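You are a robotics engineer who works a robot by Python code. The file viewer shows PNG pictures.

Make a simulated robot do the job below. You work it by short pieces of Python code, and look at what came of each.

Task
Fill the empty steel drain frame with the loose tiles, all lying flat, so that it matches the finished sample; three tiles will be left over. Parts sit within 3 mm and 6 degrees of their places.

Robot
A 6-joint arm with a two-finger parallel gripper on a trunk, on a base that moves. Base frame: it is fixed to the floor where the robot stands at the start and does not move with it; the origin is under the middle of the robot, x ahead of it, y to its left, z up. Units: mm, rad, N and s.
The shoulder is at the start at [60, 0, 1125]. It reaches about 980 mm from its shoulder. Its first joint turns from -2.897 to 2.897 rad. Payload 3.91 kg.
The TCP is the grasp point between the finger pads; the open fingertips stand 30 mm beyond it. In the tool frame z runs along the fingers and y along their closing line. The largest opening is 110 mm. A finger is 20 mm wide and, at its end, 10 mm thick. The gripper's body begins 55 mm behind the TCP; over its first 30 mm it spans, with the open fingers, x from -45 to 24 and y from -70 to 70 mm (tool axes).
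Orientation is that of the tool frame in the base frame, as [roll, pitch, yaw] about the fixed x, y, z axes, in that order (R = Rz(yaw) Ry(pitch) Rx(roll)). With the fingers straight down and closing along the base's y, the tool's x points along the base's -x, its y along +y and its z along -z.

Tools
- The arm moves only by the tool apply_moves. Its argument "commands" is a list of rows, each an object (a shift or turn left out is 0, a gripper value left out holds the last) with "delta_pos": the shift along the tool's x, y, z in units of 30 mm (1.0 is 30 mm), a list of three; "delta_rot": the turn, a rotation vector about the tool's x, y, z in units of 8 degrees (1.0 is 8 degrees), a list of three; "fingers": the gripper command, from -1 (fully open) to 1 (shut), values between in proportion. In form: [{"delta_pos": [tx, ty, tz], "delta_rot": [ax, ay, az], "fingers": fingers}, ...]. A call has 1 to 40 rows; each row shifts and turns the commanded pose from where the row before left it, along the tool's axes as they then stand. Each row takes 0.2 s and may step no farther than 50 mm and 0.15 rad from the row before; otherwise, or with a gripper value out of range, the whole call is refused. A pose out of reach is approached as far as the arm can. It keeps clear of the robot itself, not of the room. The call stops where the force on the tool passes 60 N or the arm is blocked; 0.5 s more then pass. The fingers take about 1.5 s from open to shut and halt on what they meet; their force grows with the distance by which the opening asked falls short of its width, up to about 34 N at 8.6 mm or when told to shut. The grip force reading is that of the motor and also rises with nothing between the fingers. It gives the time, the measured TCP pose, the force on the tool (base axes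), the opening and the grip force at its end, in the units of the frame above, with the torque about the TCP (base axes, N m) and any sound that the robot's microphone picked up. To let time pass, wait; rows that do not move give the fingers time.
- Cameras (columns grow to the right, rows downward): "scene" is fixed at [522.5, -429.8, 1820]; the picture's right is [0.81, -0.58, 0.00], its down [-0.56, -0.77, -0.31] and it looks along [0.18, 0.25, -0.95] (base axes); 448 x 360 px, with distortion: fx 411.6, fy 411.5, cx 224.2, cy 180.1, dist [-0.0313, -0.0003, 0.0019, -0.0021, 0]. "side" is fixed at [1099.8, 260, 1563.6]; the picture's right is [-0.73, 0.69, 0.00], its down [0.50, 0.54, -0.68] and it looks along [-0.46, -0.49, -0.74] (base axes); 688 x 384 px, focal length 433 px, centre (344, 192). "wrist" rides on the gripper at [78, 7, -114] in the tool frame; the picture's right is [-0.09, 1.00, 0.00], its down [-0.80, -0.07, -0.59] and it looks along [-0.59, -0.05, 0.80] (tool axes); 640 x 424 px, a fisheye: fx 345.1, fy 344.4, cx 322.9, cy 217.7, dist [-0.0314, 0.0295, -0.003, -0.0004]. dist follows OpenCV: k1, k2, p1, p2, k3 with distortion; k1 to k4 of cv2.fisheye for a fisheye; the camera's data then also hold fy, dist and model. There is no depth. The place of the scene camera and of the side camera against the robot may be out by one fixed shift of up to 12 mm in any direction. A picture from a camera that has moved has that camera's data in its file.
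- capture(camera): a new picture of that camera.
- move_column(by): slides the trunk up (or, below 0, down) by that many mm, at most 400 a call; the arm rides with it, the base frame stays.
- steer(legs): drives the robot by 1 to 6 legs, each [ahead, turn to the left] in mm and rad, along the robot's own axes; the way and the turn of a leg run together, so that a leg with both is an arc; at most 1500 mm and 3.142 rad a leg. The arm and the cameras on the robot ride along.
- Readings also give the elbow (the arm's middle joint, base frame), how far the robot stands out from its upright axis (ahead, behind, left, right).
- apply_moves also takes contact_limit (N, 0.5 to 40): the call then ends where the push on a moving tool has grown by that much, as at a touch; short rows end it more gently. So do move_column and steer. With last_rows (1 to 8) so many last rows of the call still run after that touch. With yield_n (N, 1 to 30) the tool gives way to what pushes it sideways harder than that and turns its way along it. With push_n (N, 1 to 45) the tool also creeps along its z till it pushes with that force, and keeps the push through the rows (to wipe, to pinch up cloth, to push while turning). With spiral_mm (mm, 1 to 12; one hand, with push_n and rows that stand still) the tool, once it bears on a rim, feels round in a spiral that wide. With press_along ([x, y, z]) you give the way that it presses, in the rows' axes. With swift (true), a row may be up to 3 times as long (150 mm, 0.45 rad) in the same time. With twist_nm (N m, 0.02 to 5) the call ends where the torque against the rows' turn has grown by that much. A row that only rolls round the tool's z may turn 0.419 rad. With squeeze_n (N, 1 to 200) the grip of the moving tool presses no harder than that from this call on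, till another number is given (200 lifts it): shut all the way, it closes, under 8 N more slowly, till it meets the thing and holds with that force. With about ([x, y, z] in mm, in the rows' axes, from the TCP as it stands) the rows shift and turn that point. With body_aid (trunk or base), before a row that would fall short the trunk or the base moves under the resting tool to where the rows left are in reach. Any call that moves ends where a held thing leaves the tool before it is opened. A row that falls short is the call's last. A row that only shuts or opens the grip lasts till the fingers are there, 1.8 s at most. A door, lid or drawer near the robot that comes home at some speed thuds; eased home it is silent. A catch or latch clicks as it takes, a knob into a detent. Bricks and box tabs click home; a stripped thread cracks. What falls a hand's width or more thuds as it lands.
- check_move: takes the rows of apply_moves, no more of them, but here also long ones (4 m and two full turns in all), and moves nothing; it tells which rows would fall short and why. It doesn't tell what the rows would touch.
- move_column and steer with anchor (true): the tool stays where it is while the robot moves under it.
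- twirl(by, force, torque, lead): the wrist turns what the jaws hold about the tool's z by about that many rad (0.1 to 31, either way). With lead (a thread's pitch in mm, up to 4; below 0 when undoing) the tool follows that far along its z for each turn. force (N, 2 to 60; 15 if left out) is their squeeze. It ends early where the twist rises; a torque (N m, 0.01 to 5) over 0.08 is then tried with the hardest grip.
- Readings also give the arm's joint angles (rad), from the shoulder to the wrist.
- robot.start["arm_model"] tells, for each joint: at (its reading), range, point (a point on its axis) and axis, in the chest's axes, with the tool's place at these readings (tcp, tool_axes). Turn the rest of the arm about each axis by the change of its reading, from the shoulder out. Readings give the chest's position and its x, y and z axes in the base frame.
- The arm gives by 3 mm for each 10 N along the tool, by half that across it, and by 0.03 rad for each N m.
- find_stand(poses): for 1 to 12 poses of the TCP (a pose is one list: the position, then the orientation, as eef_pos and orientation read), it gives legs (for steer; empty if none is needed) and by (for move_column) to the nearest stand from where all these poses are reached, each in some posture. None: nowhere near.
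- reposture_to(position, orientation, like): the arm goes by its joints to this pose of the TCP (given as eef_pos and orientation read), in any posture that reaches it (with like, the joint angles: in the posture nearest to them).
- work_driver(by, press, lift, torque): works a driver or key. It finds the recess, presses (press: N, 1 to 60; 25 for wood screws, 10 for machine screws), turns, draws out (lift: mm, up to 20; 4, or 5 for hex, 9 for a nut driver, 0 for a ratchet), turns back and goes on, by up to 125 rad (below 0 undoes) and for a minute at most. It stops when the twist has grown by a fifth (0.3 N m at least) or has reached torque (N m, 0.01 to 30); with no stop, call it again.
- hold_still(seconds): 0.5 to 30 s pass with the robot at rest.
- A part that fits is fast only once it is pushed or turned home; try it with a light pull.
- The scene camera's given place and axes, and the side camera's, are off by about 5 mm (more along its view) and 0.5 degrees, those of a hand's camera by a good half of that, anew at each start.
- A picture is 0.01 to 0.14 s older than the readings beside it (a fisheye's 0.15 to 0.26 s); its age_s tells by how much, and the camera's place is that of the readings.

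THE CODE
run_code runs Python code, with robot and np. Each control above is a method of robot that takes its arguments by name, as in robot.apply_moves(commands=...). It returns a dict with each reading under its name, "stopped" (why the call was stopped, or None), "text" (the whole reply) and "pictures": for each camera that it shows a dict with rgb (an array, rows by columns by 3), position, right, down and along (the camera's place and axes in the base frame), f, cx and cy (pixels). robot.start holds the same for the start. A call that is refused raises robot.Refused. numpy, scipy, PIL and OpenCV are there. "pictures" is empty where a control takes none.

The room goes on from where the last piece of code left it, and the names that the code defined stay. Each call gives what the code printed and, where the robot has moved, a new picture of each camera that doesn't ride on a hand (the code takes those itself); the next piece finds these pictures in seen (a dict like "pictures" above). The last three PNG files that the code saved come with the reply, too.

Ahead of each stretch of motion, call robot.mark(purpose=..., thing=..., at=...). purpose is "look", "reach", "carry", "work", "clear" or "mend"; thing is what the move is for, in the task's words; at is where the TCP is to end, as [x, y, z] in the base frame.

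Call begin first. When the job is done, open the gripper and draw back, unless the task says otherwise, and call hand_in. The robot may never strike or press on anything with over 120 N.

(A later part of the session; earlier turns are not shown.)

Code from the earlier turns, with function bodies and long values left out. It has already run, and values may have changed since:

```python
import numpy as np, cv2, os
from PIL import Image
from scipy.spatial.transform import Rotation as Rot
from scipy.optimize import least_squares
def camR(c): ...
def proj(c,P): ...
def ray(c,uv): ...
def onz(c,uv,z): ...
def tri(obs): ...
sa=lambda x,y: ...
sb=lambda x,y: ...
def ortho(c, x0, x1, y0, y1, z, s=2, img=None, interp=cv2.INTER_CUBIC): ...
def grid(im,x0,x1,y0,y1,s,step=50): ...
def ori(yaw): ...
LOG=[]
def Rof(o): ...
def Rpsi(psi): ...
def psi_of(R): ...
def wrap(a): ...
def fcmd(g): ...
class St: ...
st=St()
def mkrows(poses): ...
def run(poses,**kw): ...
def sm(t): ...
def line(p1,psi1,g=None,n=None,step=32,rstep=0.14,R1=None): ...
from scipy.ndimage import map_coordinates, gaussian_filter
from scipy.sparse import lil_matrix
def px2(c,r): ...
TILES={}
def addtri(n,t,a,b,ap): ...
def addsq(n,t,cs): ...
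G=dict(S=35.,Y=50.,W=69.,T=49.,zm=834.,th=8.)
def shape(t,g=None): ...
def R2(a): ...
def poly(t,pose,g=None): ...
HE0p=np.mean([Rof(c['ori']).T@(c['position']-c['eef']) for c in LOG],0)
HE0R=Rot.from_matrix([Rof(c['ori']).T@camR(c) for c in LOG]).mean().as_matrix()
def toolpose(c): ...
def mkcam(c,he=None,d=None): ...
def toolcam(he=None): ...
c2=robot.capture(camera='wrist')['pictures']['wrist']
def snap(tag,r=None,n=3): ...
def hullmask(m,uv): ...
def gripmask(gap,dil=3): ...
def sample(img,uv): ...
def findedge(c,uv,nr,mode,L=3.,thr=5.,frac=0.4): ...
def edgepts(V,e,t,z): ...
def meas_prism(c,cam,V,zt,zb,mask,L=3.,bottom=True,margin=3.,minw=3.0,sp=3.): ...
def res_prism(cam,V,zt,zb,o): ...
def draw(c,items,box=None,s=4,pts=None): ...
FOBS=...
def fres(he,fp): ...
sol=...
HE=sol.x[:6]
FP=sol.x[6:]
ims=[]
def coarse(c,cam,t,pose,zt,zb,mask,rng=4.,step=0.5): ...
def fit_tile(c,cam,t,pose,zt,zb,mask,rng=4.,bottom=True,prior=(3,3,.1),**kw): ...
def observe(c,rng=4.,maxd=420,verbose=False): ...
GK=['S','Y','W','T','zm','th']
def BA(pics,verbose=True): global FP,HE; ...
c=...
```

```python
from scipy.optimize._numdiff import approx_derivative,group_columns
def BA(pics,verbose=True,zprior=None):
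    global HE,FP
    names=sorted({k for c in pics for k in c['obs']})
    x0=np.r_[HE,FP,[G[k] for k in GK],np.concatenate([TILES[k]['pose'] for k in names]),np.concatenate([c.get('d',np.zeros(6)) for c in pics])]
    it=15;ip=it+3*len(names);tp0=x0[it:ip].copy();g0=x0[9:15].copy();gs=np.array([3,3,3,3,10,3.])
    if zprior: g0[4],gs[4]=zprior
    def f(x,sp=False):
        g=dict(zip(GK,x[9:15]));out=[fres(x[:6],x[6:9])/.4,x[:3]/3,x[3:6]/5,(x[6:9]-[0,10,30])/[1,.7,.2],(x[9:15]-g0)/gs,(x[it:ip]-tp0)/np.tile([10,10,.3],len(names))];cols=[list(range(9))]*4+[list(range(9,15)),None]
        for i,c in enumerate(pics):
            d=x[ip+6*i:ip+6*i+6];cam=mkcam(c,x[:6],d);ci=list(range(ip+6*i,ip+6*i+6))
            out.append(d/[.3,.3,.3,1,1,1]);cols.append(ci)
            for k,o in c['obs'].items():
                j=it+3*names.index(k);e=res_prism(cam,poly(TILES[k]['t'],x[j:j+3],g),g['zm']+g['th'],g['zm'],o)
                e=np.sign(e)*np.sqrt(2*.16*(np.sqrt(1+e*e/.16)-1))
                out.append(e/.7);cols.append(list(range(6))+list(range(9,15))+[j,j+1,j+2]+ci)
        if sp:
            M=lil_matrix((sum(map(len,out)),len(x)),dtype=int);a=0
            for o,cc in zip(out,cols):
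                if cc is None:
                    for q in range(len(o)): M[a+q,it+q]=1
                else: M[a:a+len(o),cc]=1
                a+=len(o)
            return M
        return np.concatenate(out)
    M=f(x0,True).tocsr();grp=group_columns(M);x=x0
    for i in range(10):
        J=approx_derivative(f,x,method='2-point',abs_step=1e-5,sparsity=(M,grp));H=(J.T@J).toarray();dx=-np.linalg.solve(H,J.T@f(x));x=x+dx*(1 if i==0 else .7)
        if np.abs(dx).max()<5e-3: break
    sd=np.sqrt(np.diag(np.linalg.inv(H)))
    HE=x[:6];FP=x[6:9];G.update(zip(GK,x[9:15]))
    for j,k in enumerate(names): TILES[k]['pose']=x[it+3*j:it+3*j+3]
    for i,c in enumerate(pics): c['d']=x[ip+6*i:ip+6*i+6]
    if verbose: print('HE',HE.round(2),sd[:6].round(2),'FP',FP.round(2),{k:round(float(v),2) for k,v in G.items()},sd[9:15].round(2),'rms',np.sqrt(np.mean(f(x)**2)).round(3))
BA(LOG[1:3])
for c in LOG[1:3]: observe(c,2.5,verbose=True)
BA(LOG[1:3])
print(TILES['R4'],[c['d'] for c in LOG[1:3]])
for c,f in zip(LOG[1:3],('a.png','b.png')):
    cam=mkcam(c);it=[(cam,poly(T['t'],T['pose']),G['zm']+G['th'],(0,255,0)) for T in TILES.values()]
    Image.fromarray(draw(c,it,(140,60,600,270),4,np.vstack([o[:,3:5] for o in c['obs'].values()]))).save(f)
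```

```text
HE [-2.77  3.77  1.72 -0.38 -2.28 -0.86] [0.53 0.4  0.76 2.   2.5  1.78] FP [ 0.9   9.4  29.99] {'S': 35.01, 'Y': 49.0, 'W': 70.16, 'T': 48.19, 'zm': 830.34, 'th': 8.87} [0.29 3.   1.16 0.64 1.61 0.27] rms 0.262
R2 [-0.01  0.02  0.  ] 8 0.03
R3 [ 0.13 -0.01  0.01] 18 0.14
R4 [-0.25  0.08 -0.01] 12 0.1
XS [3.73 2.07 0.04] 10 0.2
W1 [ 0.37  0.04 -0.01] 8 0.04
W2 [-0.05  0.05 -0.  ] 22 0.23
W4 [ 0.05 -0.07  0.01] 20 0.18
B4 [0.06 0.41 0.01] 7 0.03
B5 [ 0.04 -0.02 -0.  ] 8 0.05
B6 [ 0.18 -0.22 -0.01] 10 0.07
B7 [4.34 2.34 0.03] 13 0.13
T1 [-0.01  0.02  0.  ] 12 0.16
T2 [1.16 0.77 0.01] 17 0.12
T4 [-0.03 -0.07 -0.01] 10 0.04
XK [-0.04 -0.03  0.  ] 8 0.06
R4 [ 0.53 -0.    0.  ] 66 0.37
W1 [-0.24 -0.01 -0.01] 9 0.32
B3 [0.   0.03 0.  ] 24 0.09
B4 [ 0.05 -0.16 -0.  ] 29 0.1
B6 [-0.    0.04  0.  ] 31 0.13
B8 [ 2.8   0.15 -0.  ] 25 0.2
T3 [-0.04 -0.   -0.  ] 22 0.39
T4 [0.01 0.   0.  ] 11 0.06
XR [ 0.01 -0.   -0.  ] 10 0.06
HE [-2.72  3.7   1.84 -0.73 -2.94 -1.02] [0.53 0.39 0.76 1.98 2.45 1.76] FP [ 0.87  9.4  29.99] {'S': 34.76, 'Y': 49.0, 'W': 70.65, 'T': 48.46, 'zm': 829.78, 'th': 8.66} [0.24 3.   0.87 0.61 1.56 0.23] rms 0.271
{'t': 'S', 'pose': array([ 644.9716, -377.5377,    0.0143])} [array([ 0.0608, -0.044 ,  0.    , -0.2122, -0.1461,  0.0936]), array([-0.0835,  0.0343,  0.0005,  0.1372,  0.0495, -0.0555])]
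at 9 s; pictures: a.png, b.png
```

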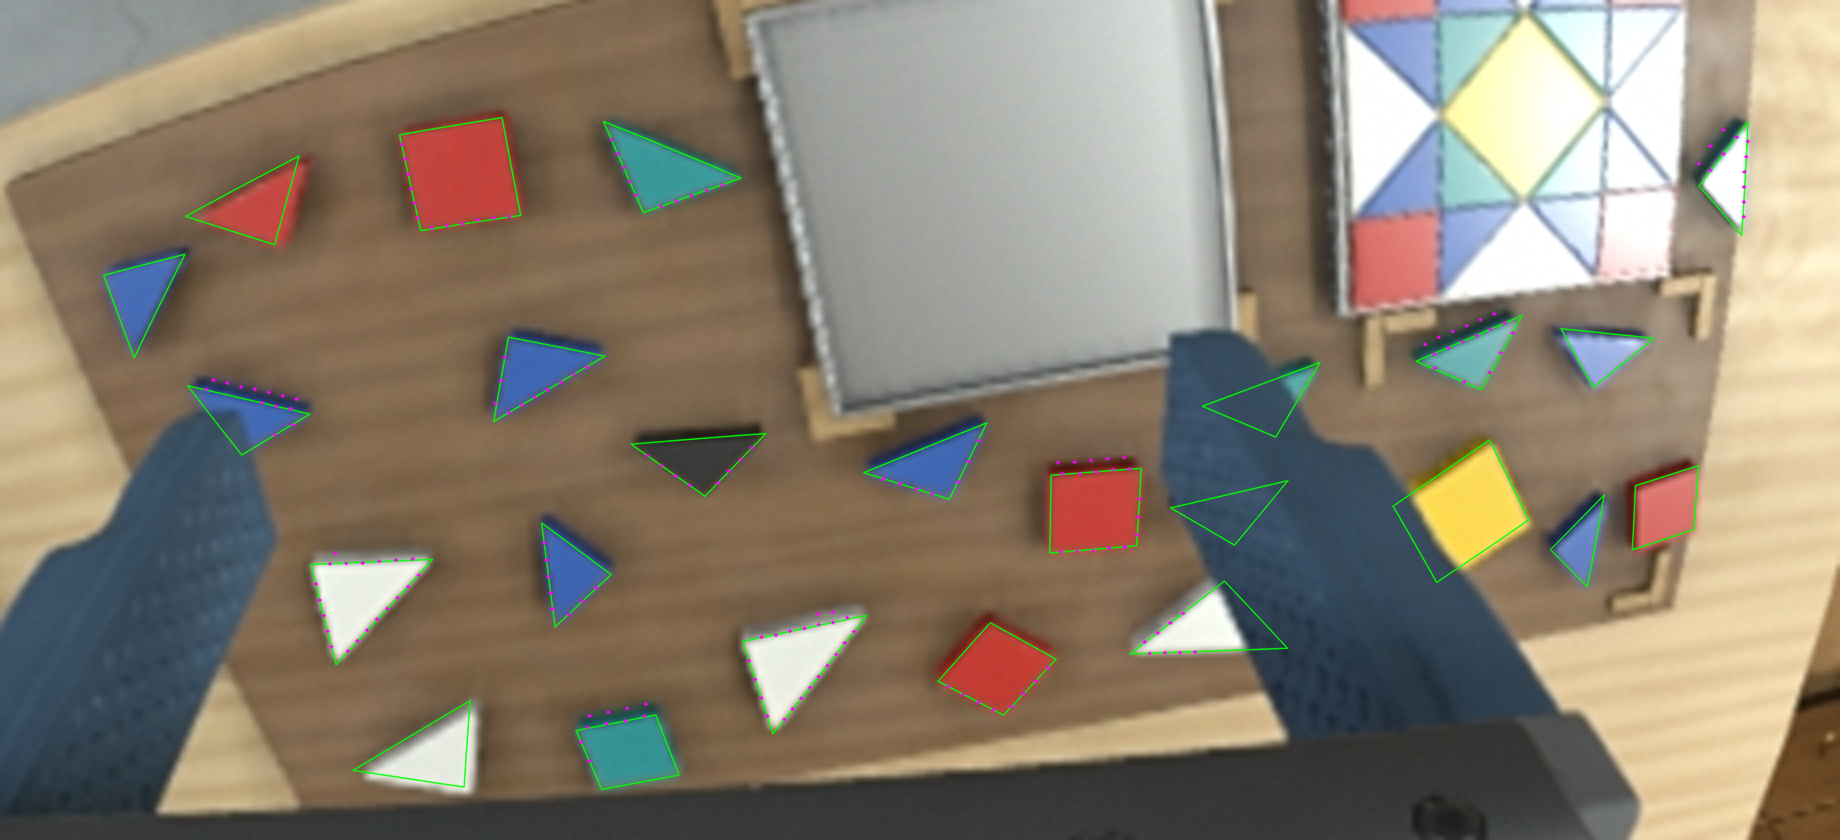

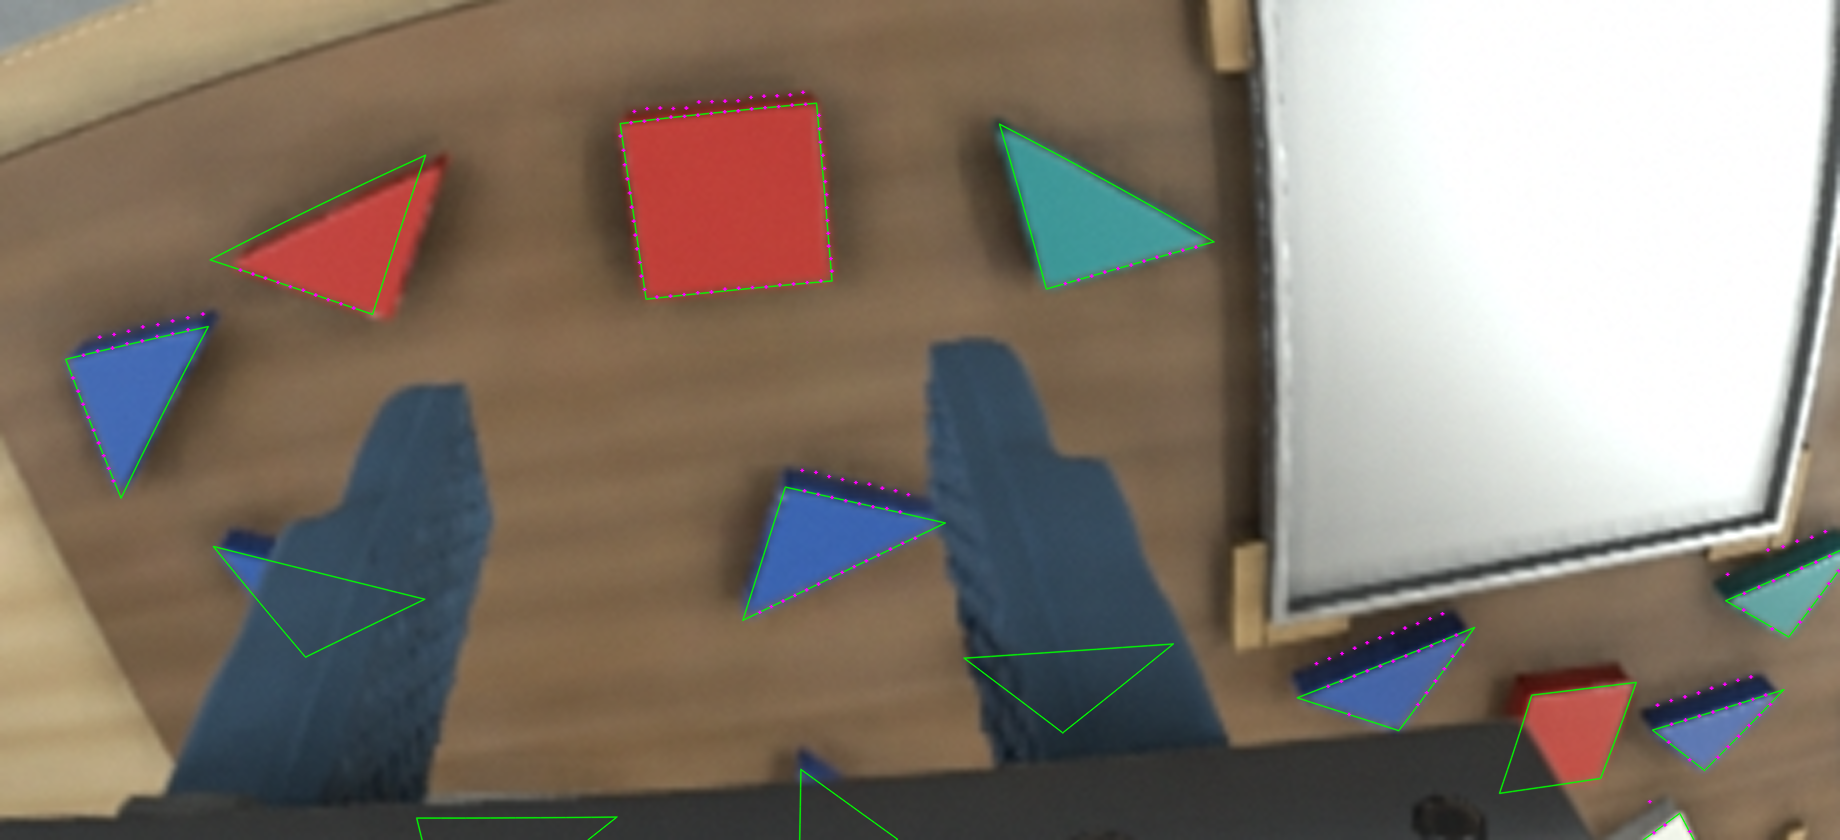

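```python
def meas_prism(c,cam,V,zt,zb,mask,L=3.,bottom=True,margin=3.,minw=3.5,sp=3.,minn=0.):
    obs=[]
    for e in range(len(V)):
        a,b=V[e],V[(e+1)%len(V)];l=np.linalg.norm(b-a);d=(b-a)/l;n=np.array([d[1],-d[0]])
        lp=np.linalg.norm(np.diff(proj(cam,[[*a,zt],[*b,zt]]),axis=0));mg=max(margin*l/lp*(1.6 if len(V)==3 else 1),2.0)
        k=int(lp*(1-2*mg/l)/sp)
        if k<2: continue
        t=np.linspace(mg/l,1-mg/l,k);E=np.full(k,e)
        for top in (1,0):
            P=edgepts(V,E,t,np.full(k,zt if top else zb));uv=proj(cam,P)
            tg=proj(cam,P+np.r_[d,0]*.1)-uv;tg/=np.linalg.norm(tg,axis=1)[:,None];nr=np.stack([-tg[:,1],tg[:,0]],1)
            nr*=np.sign(((proj(cam,P+np.r_[n,0]*.1)-uv)*nr).sum(1))[:,None]
            if top: wd=((proj(cam,P-[0,0,zt-zb])-uv)*nr).sum(1)
            ok=(uv[:,0]>6)&(uv[:,0]<633)&(uv[:,1]>6)&(uv[:,1]<417)
            iu=np.clip(np.round(uv).astype(int),0,[639,423]);ok&=mask[iu[:,1],iu[:,0]]==0
            ok&=((wd<0.7)|(wd>minn)) if top else (wd>minw)&bottom
            if not ok.any(): continue
            s=findedge(c,uv[ok],nr[ok],'first' if top else 'last',L)
            m=np.c_[E[ok],t[ok],np.full(ok.sum(),top),uv[ok]+nr[ok]*s[:,None],nr[ok]]
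            obs.append(m[np.isfinite(s)])
    return np.vstack(obs) if obs else np.zeros((0,7))
r=run(line([643.5,-377,888],0.014+0.004,g=46))
c=snap('R4_lo')
for k in range(2):
    for q in LOG[1:]: observe(q,5)
    BA(LOG[1:])
print(TILES['R4'],[q['d'].round(2) for q in LOG[1:]]);print(mkcam(c)['P'])
cam=mkcam(c);it=[(cam,poly(T['t'],T['pose']),G['zm']+G['th'],(0,255,0)) for T in TILES.values()]
Image.fromarray(draw(c,it,(100,20,600,270),3,np.vstack([o[:,3:5] for o in c['obs'].values()]))).save('a.png')
Image.fromarray(draw(c,[],(230,90,410,220),8)).save('b.png')
```

```text
t 10.2 cmd [ 643.5 -377.   888. ] psi 1.0 err [ 0.2 -1.4  0.3] [ 4.  2. -5.] F [-0.4, -1.1, 0.1] gap 45.9 0.1 stop None
HE [-3.49  3.67  1.32 -0.53  2.81 -1.79] [0.46 0.29 0.75 1.37 1.73 1.66] FP [ 0.9   9.39 29.99] {'S': 35.48, 'Y': 49.0, 'W': 71.8, 'T': 49.1, 'zm': 823.0, 'th': 9.02} [0.13 3.   0.81 0.22 1.   0.15] rms 0.409
HE [-3.54  3.64  1.47 -0.67  2.68 -1.8 ] [0.46 0.29 0.75 1.36 1.73 1.66] FP [ 0.86  9.38 29.99] {'S': 35.47, 'Y': 49.0, 'W': 71.9, 'T': 48.81, 'zm': 822.75, 'th': 9.0} [0.13 3.   0.8  0.21 1.   0.16] rms 0.396
{'t': 'S', 'pose': array([ 645.4705, -378.141 ,    0.0127])} [array([ 0.17,  0.27,  0.22,  1.02, -1.06,  0.3 ]), array([-0.57, -0.19, -1.08, -0.78,  1.88, -0.45]), array([ 0.39, -0.08,  0.86, -0.43, -0.69,  0.49])]
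[ 644.491  -378.6226  888.855 ]
at 10 s; pictures: scene, side, a.png, b.png
```

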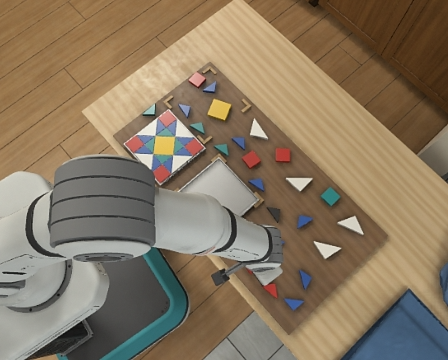

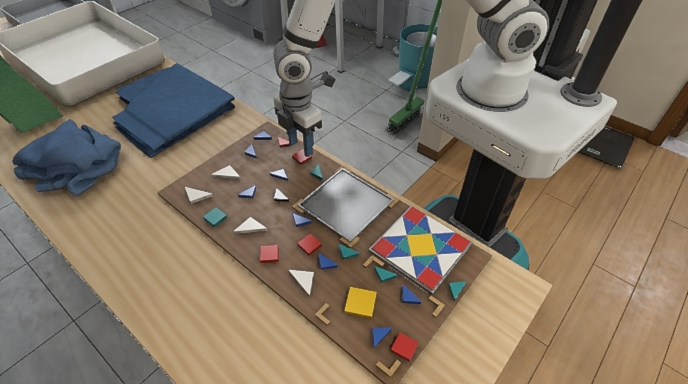

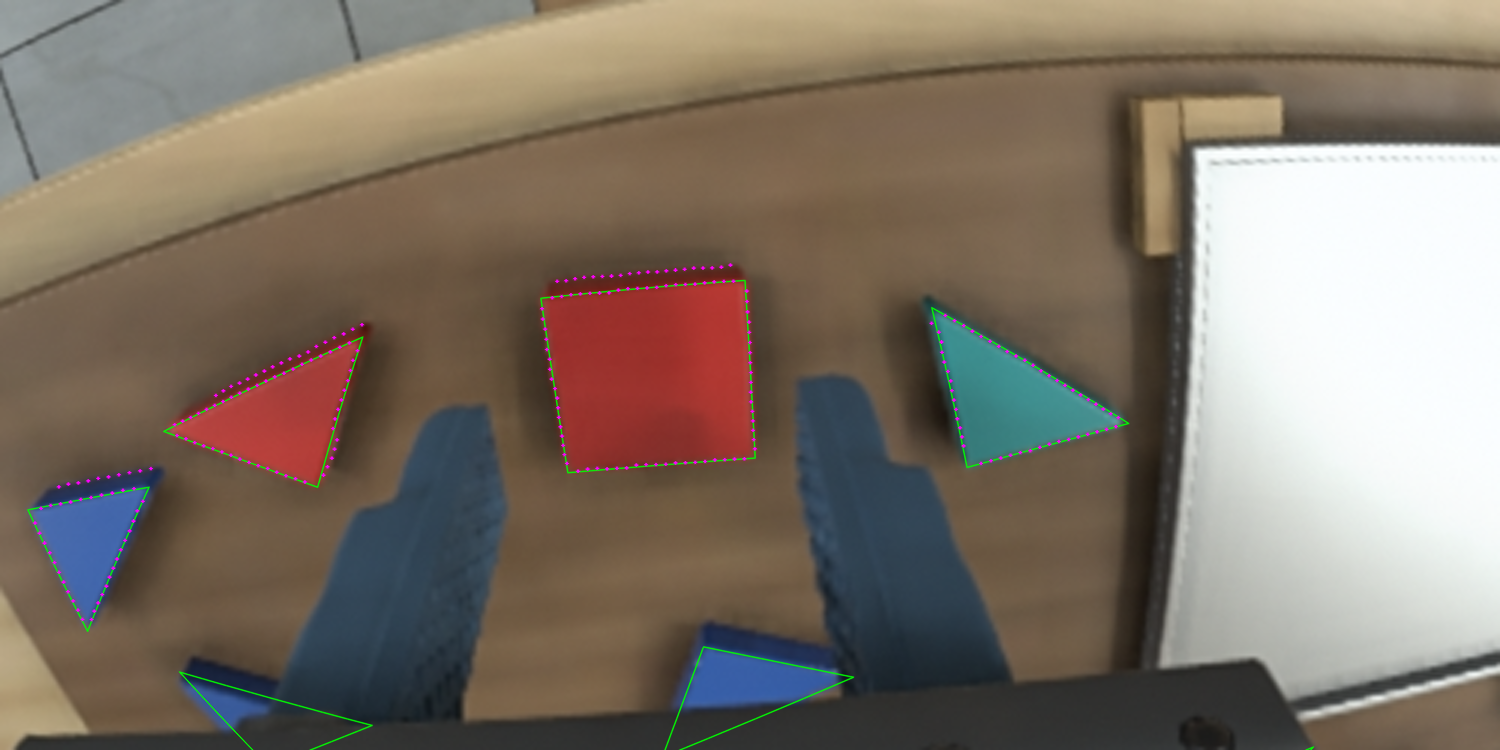

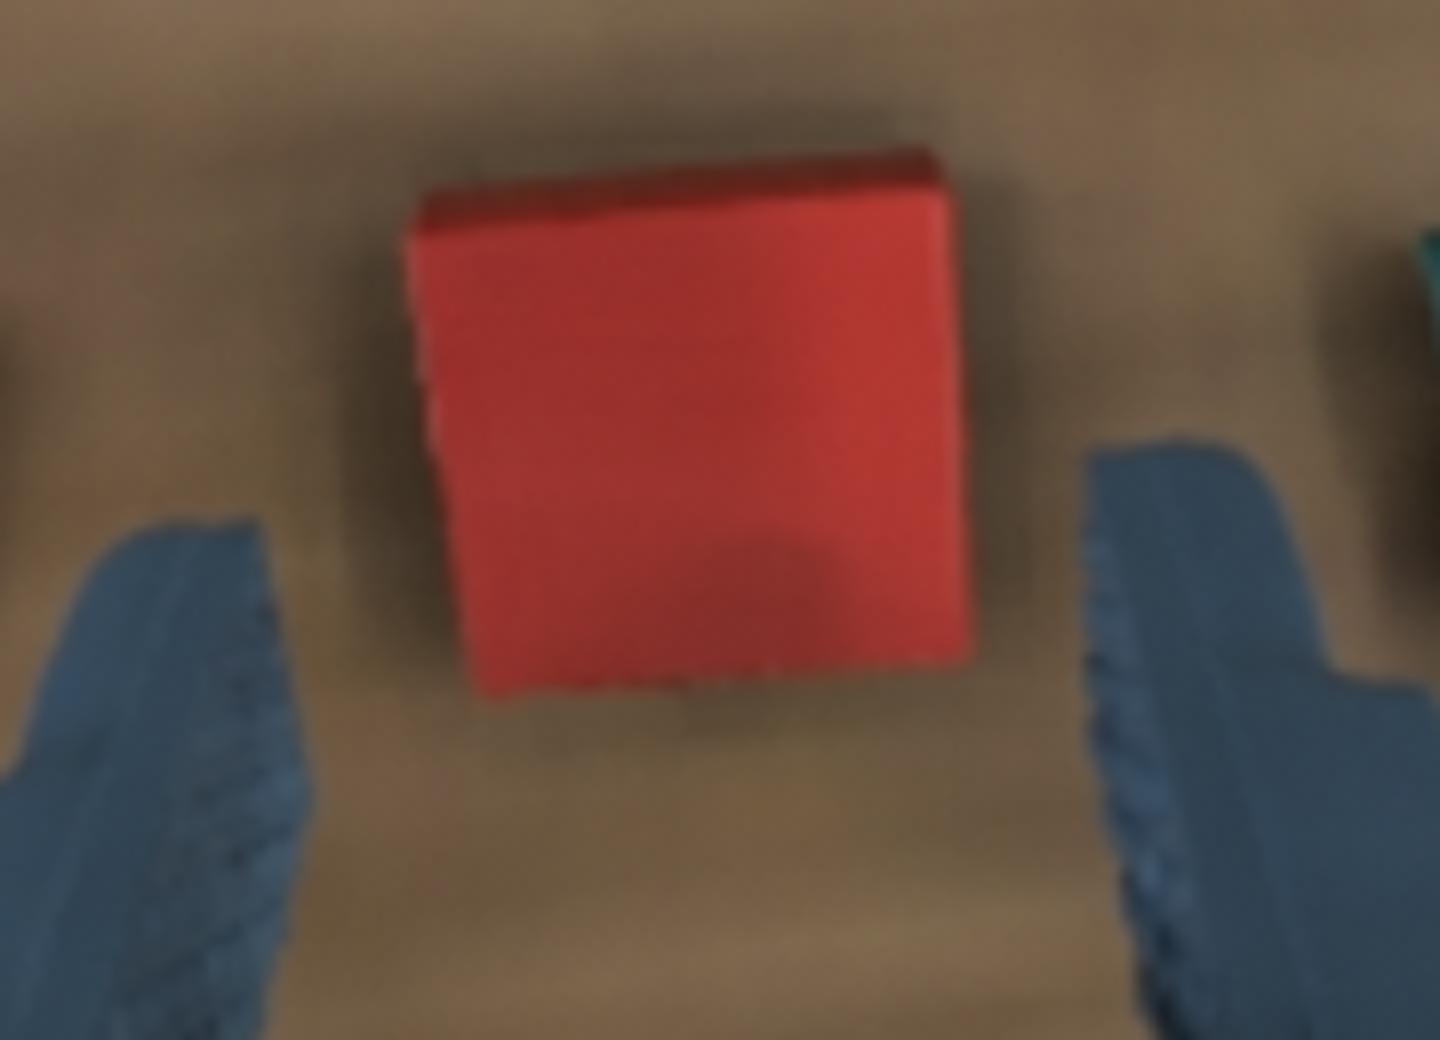

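```python
def flow(a,b,box):
    x0,y0,x1,y1=box
    A=cv2.cvtColor(a,cv2.COLOR_RGB2GRAY).astype(np.float32)[y0:y1,x0:x1];Bq=cv2.cvtColor(b,cv2.COLOR_RGB2GRAY).astype(np.float32)[y0:y1,x0:x1]
    return cv2.findTransformECC(A,Bq,np.eye(2,3,dtype=np.float32),cv2.MOTION_TRANSLATION)[1][:,2]
for box in [(280,70,460,140),(150,80,270,150),(560,30,640,150)]:
    print(flow(LOG[2]['rgb'],c2['rgb'],box))
c3=robot.capture(camera='wrist')
print(c3['text'],c3['taken'])
c3=c3['pictures']['wrist']
for box in [(280,70,460,140),(150,80,240,150),(460,30,640,150)]:
    print(flow(LOG[3]['rgb'],c3['rgb'],box))
for q in LOG: print(q['tag'],q['eef'],q['ori'],toolpose(q)[0],q['age_s'])
# forward kinematics from joint readings
AM=robot.start['arm_model']
def fk(q,chest=np.array([193.2,-133.05,1124.25]),yaw=-0.01465):
    p=np.array(AM['tcp'],float);R=np.array(AM['tool_axes']).T
    for j in range(6,-1,-1):
        ax=np.array(AM['axis'][j]);n=np.linalg.norm(ax)
        if n==0: continue
        Rj=Rot.from_rotvec(ax/n*(q[j]-AM['at'][j])).as_matrix();p=Rj@(p-AM['point'][j])+AM['point'][j];R=Rj@R
    Rc=Rot.from_euler('z',yaw).as_matrix();return chest+Rc@p,Rc@R
for q in LOG[1:]: print(fk(q['q'])[0])
for sub in ([1,2],[1,3],[2,3]):
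    for q in LOG: q['d']=np.zeros(6)
    BA([LOG[i] for i in sub]);print([LOG[i]['d'].round(2) for i in sub])
```

```text
[0.0031 0.0009]
[ 0.0063 -0.0063]
[ 0.0238 -0.0084]
taken 
[-0.0001  0.01  ]
[-0.0005 -0.0113]
[ 0.0151 -0.0057]
start [ 404.  -145.1 1159.8] [ 3.141  0.    -3.14 ] [ 404.4225 -144.9347 1159.8814] 0.22
stand [ 595.6 -286.  1159.6] [-3.14   0.001  3.125] [ 595.7827 -285.5319 1159.198 ] 0.219
R4_hi [ 641.5 -379.7  964.2] [3.139 0.    3.137] [ 640.8998 -380.3344  964.5185] 0.227
R4_lo [ 643.7 -378.4  888.3] [ 3.138 -0.002 -3.129] [ 644.0978 -378.538   887.994 ] 0.222
[ 594.4838 -285.4777 1160.2481]
[ 639.1159 -379.7191  964.3144]
[ 642.4201 -377.5732  888.1287]
HE [-2.68  3.64  2.03 -1.   -3.7  -1.2 ] [0.52 0.36 0.75 1.79 2.33 1.71] FP [ 0.83  9.4  29.99] {'S': 35.09, 'Y': 49.0, 'W': 71.47, 'T': 48.73, 'zm': 827.81, 'th': 8.91} [0.19 3.   0.86 0.28 1.29 0.24] rms 0.28
[array([ 0.05, -0.01,  0.08,  0.14, -0.41,  0.14]), array([-0.04,  0.03, -0.09, -0.2 ,  0.26, -0.08])]
HE [-3.55  3.45  1.4  -2.09  2.8  -1.53] [0.46 0.3  0.75 1.43 1.76 1.67] FP [ 0.87  9.37 29.99] {'S': 35.34, 'Y': 49.0, 'W': 71.67, 'T': 48.28, 'zm': 822.52, 'th': 8.89} [0.15 3.   0.85 0.24 1.06 0.2 ] rms 0.329
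[array([-0.01,  0.1 , -0.07,  0.47,  0.13,  0.  ]), array([ 0.01, -0.11,  0.07, -0.44,  0.01,  0.02])]
HE [-4.12  4.11  1.03  1.43  7.02 -0.09] [0.58 0.45 0.78 2.25 3.04 1.9 ] FP [ 0.9   9.36 29.99] {'S': 36.47, 'Y': 49.0, 'W': 72.97, 'T': 50.16, 'zm': 816.86, 'th': 9.31} [0.23 3.   1.71 0.34 1.49 0.17] rms 0.401
[array([-0.34, -0.04, -0.26, -0.27,  0.96, -0.46]), array([ 0.3 ,  0.03,  0.27,  0.05, -0.61,  0.5 ])]
at 10 s; pictures: none, as the robot has not moved
```

```python
KI=np.zeros(4)  # focal scale (permille), cx, cy, k1 (permille)
def setK(d,c,ki):
    s=1+ki[0]/1000;d.update(f=c['f']*s,fy=c['fy']*s,cx=c['cx']+ki[1],cy=c['cy']+ki[2],dist=c['dist']+[ki[3]/1000,0,0,0],model='fisheye');return d
def mkcam(c,he=None,d=None,ki=None):
    he=HE if he is None else he;ki=KI if ki is None else ki
    d=c.get('d',np.zeros(6)) if d is None else d
    if 'tp' not in c: c['tp']=toolpose(c)
    p,R=c['tp'];p=p+d[:3];R=Rot.from_rotvec(d[3:]/1000).as_matrix()@R
    Rc=R@Rot.from_rotvec(he[3:]/1000).as_matrix()@HE0R
    return setK(dict(position=p+R@(HE0p+he[:3]),right=Rc[:,0],down=Rc[:,1],along=Rc[:,2],rgb=c['rgb'],P=p,R=R),c,ki)
def toolcam(he=None,ki=None):
    he=HE if he is None else he;ki=KI if ki is None else ki
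    Rc=Rot.from_rotvec(he[3:]/1000).as_matrix()@HE0R
    return setK(dict(position=HE0p+he[:3],right=Rc[:,0],down=Rc[:,1],along=Rc[:,2]),LOG[0],ki)
def fres(he,fp,ki=None):
    tc=toolcam(he,ki)
    return (proj(tc,[(sx*fp[1],sy*(g/2+fp[0]),fp[2]) for g,sx,sy,uv in FOBS])-np.array([f[3] for f in FOBS])).ravel()
def BA(pics,verbose=True,zprior=None,ps=(.3,1),ks=(.01,.01,.01,.01),gprior={}):
    global HE,FP,KI
    names=sorted({k for c in pics for k in c['obs']})
    x0=np.r_[HE,FP,[G[k] for k in GK],KI,np.concatenate([TILES[k]['pose'] for k in names]),np.concatenate([c.get('d',np.zeros(6)) for c in pics])]
    it=19;ip=it+3*len(names);tp0=x0[it:ip].copy();g0=x0[9:15].copy();gs=np.array([3,3,3,3,20,3.])
    if zprior: g0[4],gs[4]=zprior
    for k,v in gprior.items(): g0[GK.index(k)],gs[GK.index(k)]=v
    def f(x,sp=False):
        ki=x[15:19]
        g=dict(zip(GK,x[9:15]));out=[fres(x[:6],x[6:9],ki)/.4,x[:3]/3,x[3:6]/5,(x[6:9]-[0,10,30])/[1,.7,.2],(x[9:15]-g0)/gs,ki/ks,(x[it:ip]-tp0)/np.tile([20,20,.3],len(names))];cols=[list(range(19))]*6+[None]
        for i,c in enumerate(pics):
            d=x[ip+6*i:ip+6*i+6];cam=mkcam(c,x[:6],d,ki);ci=list(range(ip+6*i,ip+6*i+6))
            out.append(d/np.repeat(ps,3));cols.append(ci)
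            for k,o in c['obs'].items():
                j=it+3*names.index(k);e=res_prism(cam,poly(TILES[k]['t'],x[j:j+3],g),g['zm']+g['th'],g['zm'],o)
                e=np.sign(e)*np.sqrt(2*.16*(np.sqrt(1+e*e/.16)-1))
                out.append(e/.7);cols.append(list(range(6))+list(range(9,19))+[j,j+1,j+2]+ci)
        if sp:
            M=lil_matrix((sum(map(len,out)),len(x)),dtype=int);a=0
            for o,cc in zip(out,cols):
                if cc is None:
                    for q in range(len(o)): M[a+q,it+q]=1
                else: M[a:a+len(o),cc]=1
                a+=len(o)
            return M
        return np.concatenate(out)
    M=f(x0,True).tocsr();grp=group_columns(M);x=x0
    for i in range(14):
        J=approx_derivative(f,x,method='2-point',abs_step=1e-5,sparsity=(M,grp));H=(J.T@J).toarray();dx=-np.linalg.solve(H,J.T@f(x));x=x+dx*.7
        if np.abs(dx).max()<1e-2: break
    sd=np.sqrt(np.diag(np.linalg.inv(H)))
    HE=x[:6];FP=x[6:9];G.update(zip(GK,x[9:15]));KI=x[15:19]
    for j,k in enumerate(names): TILES[k]['pose']=x[it+3*j:it+3*j+3]
    for i,c in enumerate(pics): c['d']=x[ip+6*i:ip+6*i+6]
    if verbose: print('HE',HE.round(2),sd[:6].round(2),'FP',FP.round(2),'KI',KI.round(1),sd[15:19].round(1),'\n',{k:round(float(v),2) for k,v in G.items()},sd[9:15].round(2),'chi2',(f(x)**2).sum().round(1),len(f(x)))
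for kw in (dict(),dict(ks=(20,3,3,10)),dict(ps=(3,6)),dict(ps=(1,3),ks=(20,3,3,10))):
    BA(LOG[1:],**kw);print([q['d'].round(2) for q in LOG[1:]])
```

```text
HE [-3.56  3.64  1.51 -0.7   2.61 -1.79] [0.46 0.29 0.76 1.37 1.75 1.68] FP [ 0.85  9.38 29.99] KI [ 0. -0.  0. -0.] [0. 0. 0. 0.] 
 {'S': 35.49, 'Y': 49.0, 'W': 72.02, 'T': 48.84, 'zm': 822.59, 'th': 9.01} [0.13 3.   0.81 0.21 1.03 0.16] chi2 155.9 989
[array([ 0.17,  0.28,  0.24,  1.06, -1.08,  0.29]), array([-0.57, -0.2 , -1.07, -0.78,  1.87, -0.45]), array([ 0.4 , -0.08,  0.84, -0.46, -0.67,  0.49])]
HE [-3.25  3.8   0.4   0.8   0.94 -0.98] [0.55 0.34 1.02 3.54 3.97 2.7 ] FP [ 0.82  9.37 30.  ] KI [ 7.9 -0.3  1.5 -7.9] [5.1 1.5 1.3 5.2] 
 {'S': 35.36, 'Y': 49.0, 'W': 71.43, 'T': 48.65, 'zm': 822.94, 'th': 9.0} [0.16 3.   0.87 0.24 1.06 0.16] chi2 150.9 989
[array([ 0.15,  0.21,  0.24,  0.6 , -0.96,  0.41]), array([-0.59, -0.14, -1.02, -0.57,  1.87, -0.49]), array([ 0.45, -0.06,  0.78, -0.27, -0.84,  0.34])]
HE [-3.29  3.73  1.62 -0.59  0.8  -0.86] [0.67 0.57 0.8  2.97 3.78 2.07] FP [ 0.86  9.38 29.99] KI [ 0. -0.  0. -0.] [0. 0. 0. 0.] 
 {'S': 35.31, 'Y': 49.0, 'W': 71.57, 'T': 48.61, 'zm': 824.02, 'th': 8.95} [0.37 3.   1.04 0.51 3.45 0.18] chi2 109.5 989
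[array([0.13, 0.31, 0.13, 0.3 , 0.5 , 0.47]), array([-0.52, -0.28, -1.53, -0.66,  2.52, -0.69]), array([ 0.28, -0.02,  1.38, -1.89, -0.89,  0.47])]
HE [-3.28  3.75  1.06  0.68  0.14 -0.26] [0.89 0.54 1.15 3.68 4.21 2.73] FP [ 0.84  9.37 30.  ] KI [ 3.5 -0.4  0.9 -3.6] [6.7 1.6 1.6 5.6] 
 {'S': 35.31, 'Y': 49.0, 'W': 71.47, 'T': 48.6, 'zm': 823.69, 'th': 8.96} [0.23 3.   0.95 0.34 1.78 0.17] chi2 113.4 989
[array([ 0.07,  0.27,  0.33,  0.34, -0.4 ,  0.68]), array([-0.45, -0.26, -1.49, -0.23,  2.1 , -0.81]), array([ 0.39, -0.01,  1.16, -1.25, -1.33,  0.3 ])]
at 10 s; pictures: none, as the robot has not moved
```

```python
KI=np.zeros(4);BA(LOG[1:],ps=(.8,2))
T=TILES['R4']['pose'];cam=mkcam(LOG[-1]);print(T,cam['P'],psi_of(cam['R']))
tgt=st.p+np.r_[T[:2]-cam['P'][:2],0];psi=psi_of(st.R)+T[2]-psi_of(cam['R'])
r=run(line([tgt[0],tgt[1],859],psi,n=3))
c=snap('R4_859')
r=run([(st.p-[0,0,k],st.R,None) for k in np.arange(1,11,1.)],contact_limit=2.5)
c=snap('R4_touch')
Image.fromarray(draw(c,[],(230,100,410,230),8)).save('b.png')
```

```text
HE [-3.39  3.81  1.57 -0.12  1.52 -0.79] [0.55 0.41 0.78 2.07 2.78 1.84] FP [ 0.86  9.38 29.99] KI [ 0. -0.  0. -0.] [0. 0. 0. 0.] 
 {'S': 35.37, 'Y': 49.0, 'W': 71.7, 'T': 48.69, 'zm': 823.57, 'th': 8.97} [0.18 3.   0.84 0.27 1.51 0.16] chi2 117.7 989
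[ 645.3082 -378.1741    0.0118] [ 644.4879 -378.6393  889.2332] 0.012498886023086714
t 11.2 cmd [ 644.3 -376.5  859. ] psi 1.0 err [-0.  -1.2  0.6] [ 2.  2. -5.] F [0.7, -0.8, 0.4] gap 45.9 0.0 stop None
t 12.4 cmd [ 644.3 -376.5  849. ] psi 1.0 err [ 0.6  0.  10.3] [ 2.  0. -5.] F [0.7, -0.1, 1.1] gap 45.9 0.1 stop stopped in row 3: the force on the tool changed by as much as was asked; the commanded pose now lies on the row's line, as far along as the tool got
t: 12.4
eef_pos: [644.9, -376.5, 859.3]
orientation: [3.14, 0.0, -3.129]
wrist_force: [0.7, -0.1, 1.1]
moment: [-0.07, 0.0, 0.01]
finger_gap: 45.9
finger_force: 0.1
joint angles: [0.541, 0.731, 0.0, 2.053, 0.003, 0.36, -0.572]
elbow: [504.1, -289.2, 1397.9]
joints allow a turn about the tool's z of: [3.491, -2.443]
trunk travel left (down, up): [-550.0, 60.0]
robot x, y, heading: [194.7, -132.6, -0.019]
stands out: [513.0, 260.0, 263.0, 294.0]
chest position: [193.2, -133.2, 1124.2]
chest axes: [[0.9999, -0.0146, -0.0001], [0.0146, 0.9999, 0.0], [0.0001, 0.0, 1.0]]
stopped in row 3: the force on the tool changed by as much as was asked; the commanded pose now lies on the row's line, as far along as the tool got
at 12 s; pictures: scene, side, b.png
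```

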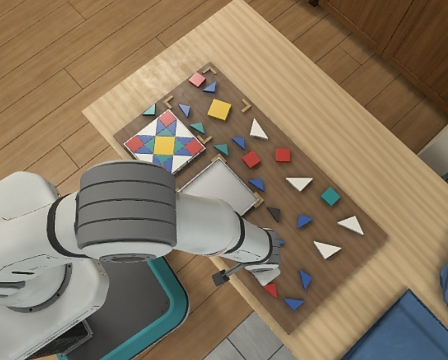

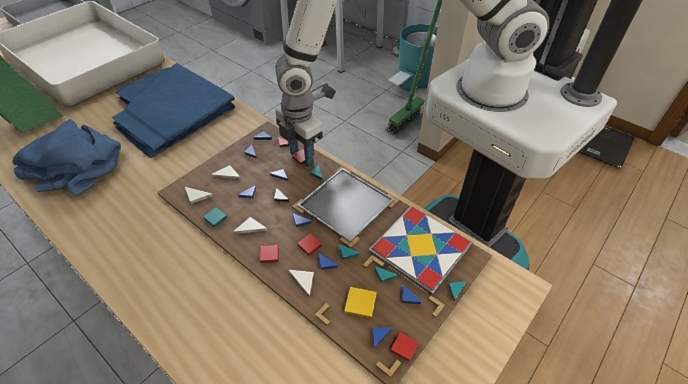

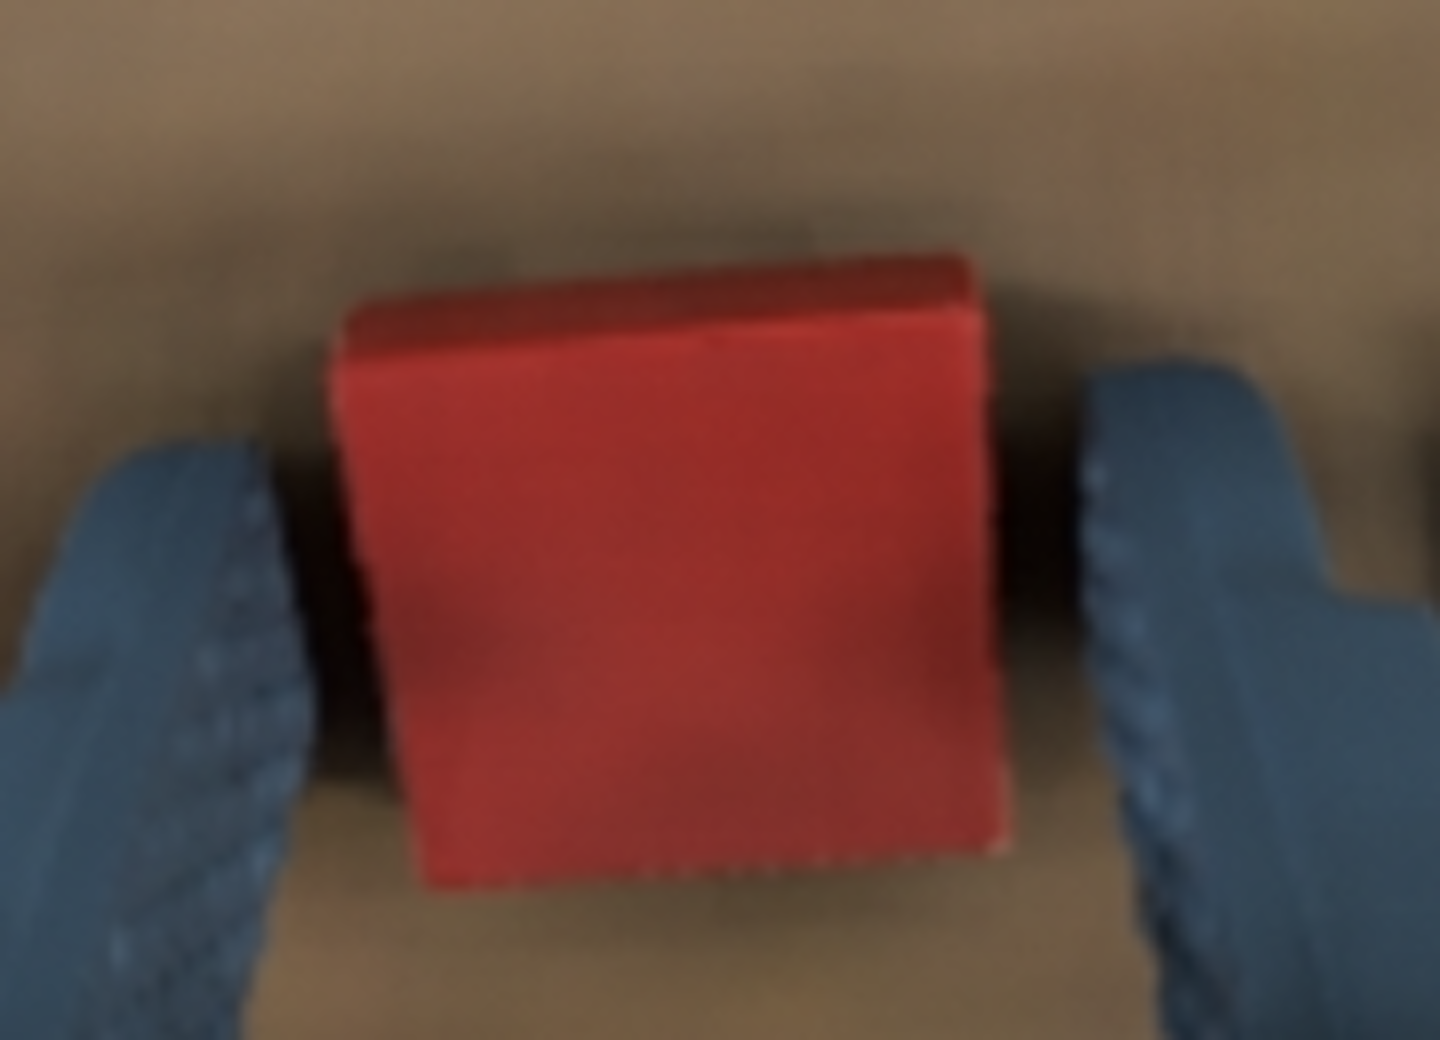

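```python
st.p=np.array([644.3,-376.5,858.7])
h=robot.hold_still(seconds=1.0);print(h['text'][:260])
for box in [(265,125,362,220),(380,20,640,140)]:
    print(flow(LOG[-2]['rgb'],LOG[-1]['rgb'],box))
for k in range(2):
    for q in LOG[1:]: observe(q,5)
    BA(LOG[1:],ps=(.6,2))
for q in LOG[1:]: print(q['tag'],q['d'].round(2),mkcam(q)['P'].round(2),q['eef'],fk(q['q'])[0].round(1))
print(TILES['R4'])
c=LOG[-1];cam=mkcam(c);it=[(cam,poly(T['t'],T['pose']),G['zm']+G['th'],(0,255,0)) for T in TILES.values()]
Image.fromarray(draw(c,it,(100,20,600,270),3,np.vstack([o[:,3:5] for o in c['obs'].values()]))).save('a.png')
Image.fromarray(seen['side']['rgb'][100:200,250:370]).resize((1200,1000),Image.BICUBIC).save('b.png')
```

```text
t: 13.4
eef_pos: [644.9, -376.5, 859.3]
orientation: [3.14, 0.0, -3.129]
wrist_force: [0.7, 0.4, 0.0]
mean force: [0.16, -0.1, 0.65]
moment: [-0.02, -0.03, -0.01]
finger_gap: 46.0
finger_force: 0.3
joint angles: [0.541, 0.731, 0.0, 2.053, 0.003, 0.36, -0.572]

[-0.0151  2.5307]
[3.0852 2.0273]
HE [-3.39  3.68  1.59 -0.72  1.43 -1.19] [0.48 0.31 0.76 1.46 1.96 1.74] FP [ 0.85  9.38 29.99] KI [ 0. -0.  0.  0.] [0. 0. 0. 0.] 
 {'S': 35.14, 'Y': 49.0, 'W': 71.56, 'T': 47.95, 'zm': 825.95, 'th': 8.86} [0.12 3.   0.79 0.18 1.04 0.1 ] chi2 238.2 1718
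HE [-3.34  3.69  1.59 -0.71  1.15 -1.18] [0.48 0.31 0.76 1.46 1.96 1.74] FP [ 0.85  9.38 29.99] KI [ 0. -0.  0.  0.] [0. 0. 0. 0.] 
 {'S': 35.13, 'Y': 49.0, 'W': 71.55, 'T': 47.95, 'zm': 826.1, 'th': 8.8} [0.12 3.   0.77 0.18 1.04 0.1 ] chi2 231.6 1719
stand [ 0.29  0.19 -0.03  0.48 -0.54  0.84] [ 596.07 -285.34 1159.17] [ 595.6 -286.  1159.6] [ 594.5 -285.5 1160.2]
R4_hi [-0.27  0.13 -0.73 -0.35  1.96 -0.63] [ 640.63 -380.21  963.79] [ 641.5 -379.7  964.2] [ 639.1 -379.7  964.3]
R4_lo [ 0.62  0.41  2.46 -1.14 -0.48  0.5 ] [ 644.72 -378.13  890.46] [ 643.7 -378.4  888.3] [ 642.4 -377.6  888.1]
R4_859 [-0.3   0.19 -0.    0.6  -0.65 -0.26] [ 645.22 -377.57  859.32] [ 644.3 -377.7  859.6] [ 643.3 -376.9  859. ]
R4_touch [-0.34 -0.92 -1.7   0.06  0.01 -0.05] [ 645.02 -377.65  856.71] [ 644.9 -376.5  859.3] [ 643.7 -376.2  858.6]
{'t': 'S', 'pose': array([ 645.0188, -377.6058,    0.0131])}
at 13 s; pictures: scene, side, a.png, b.png
```

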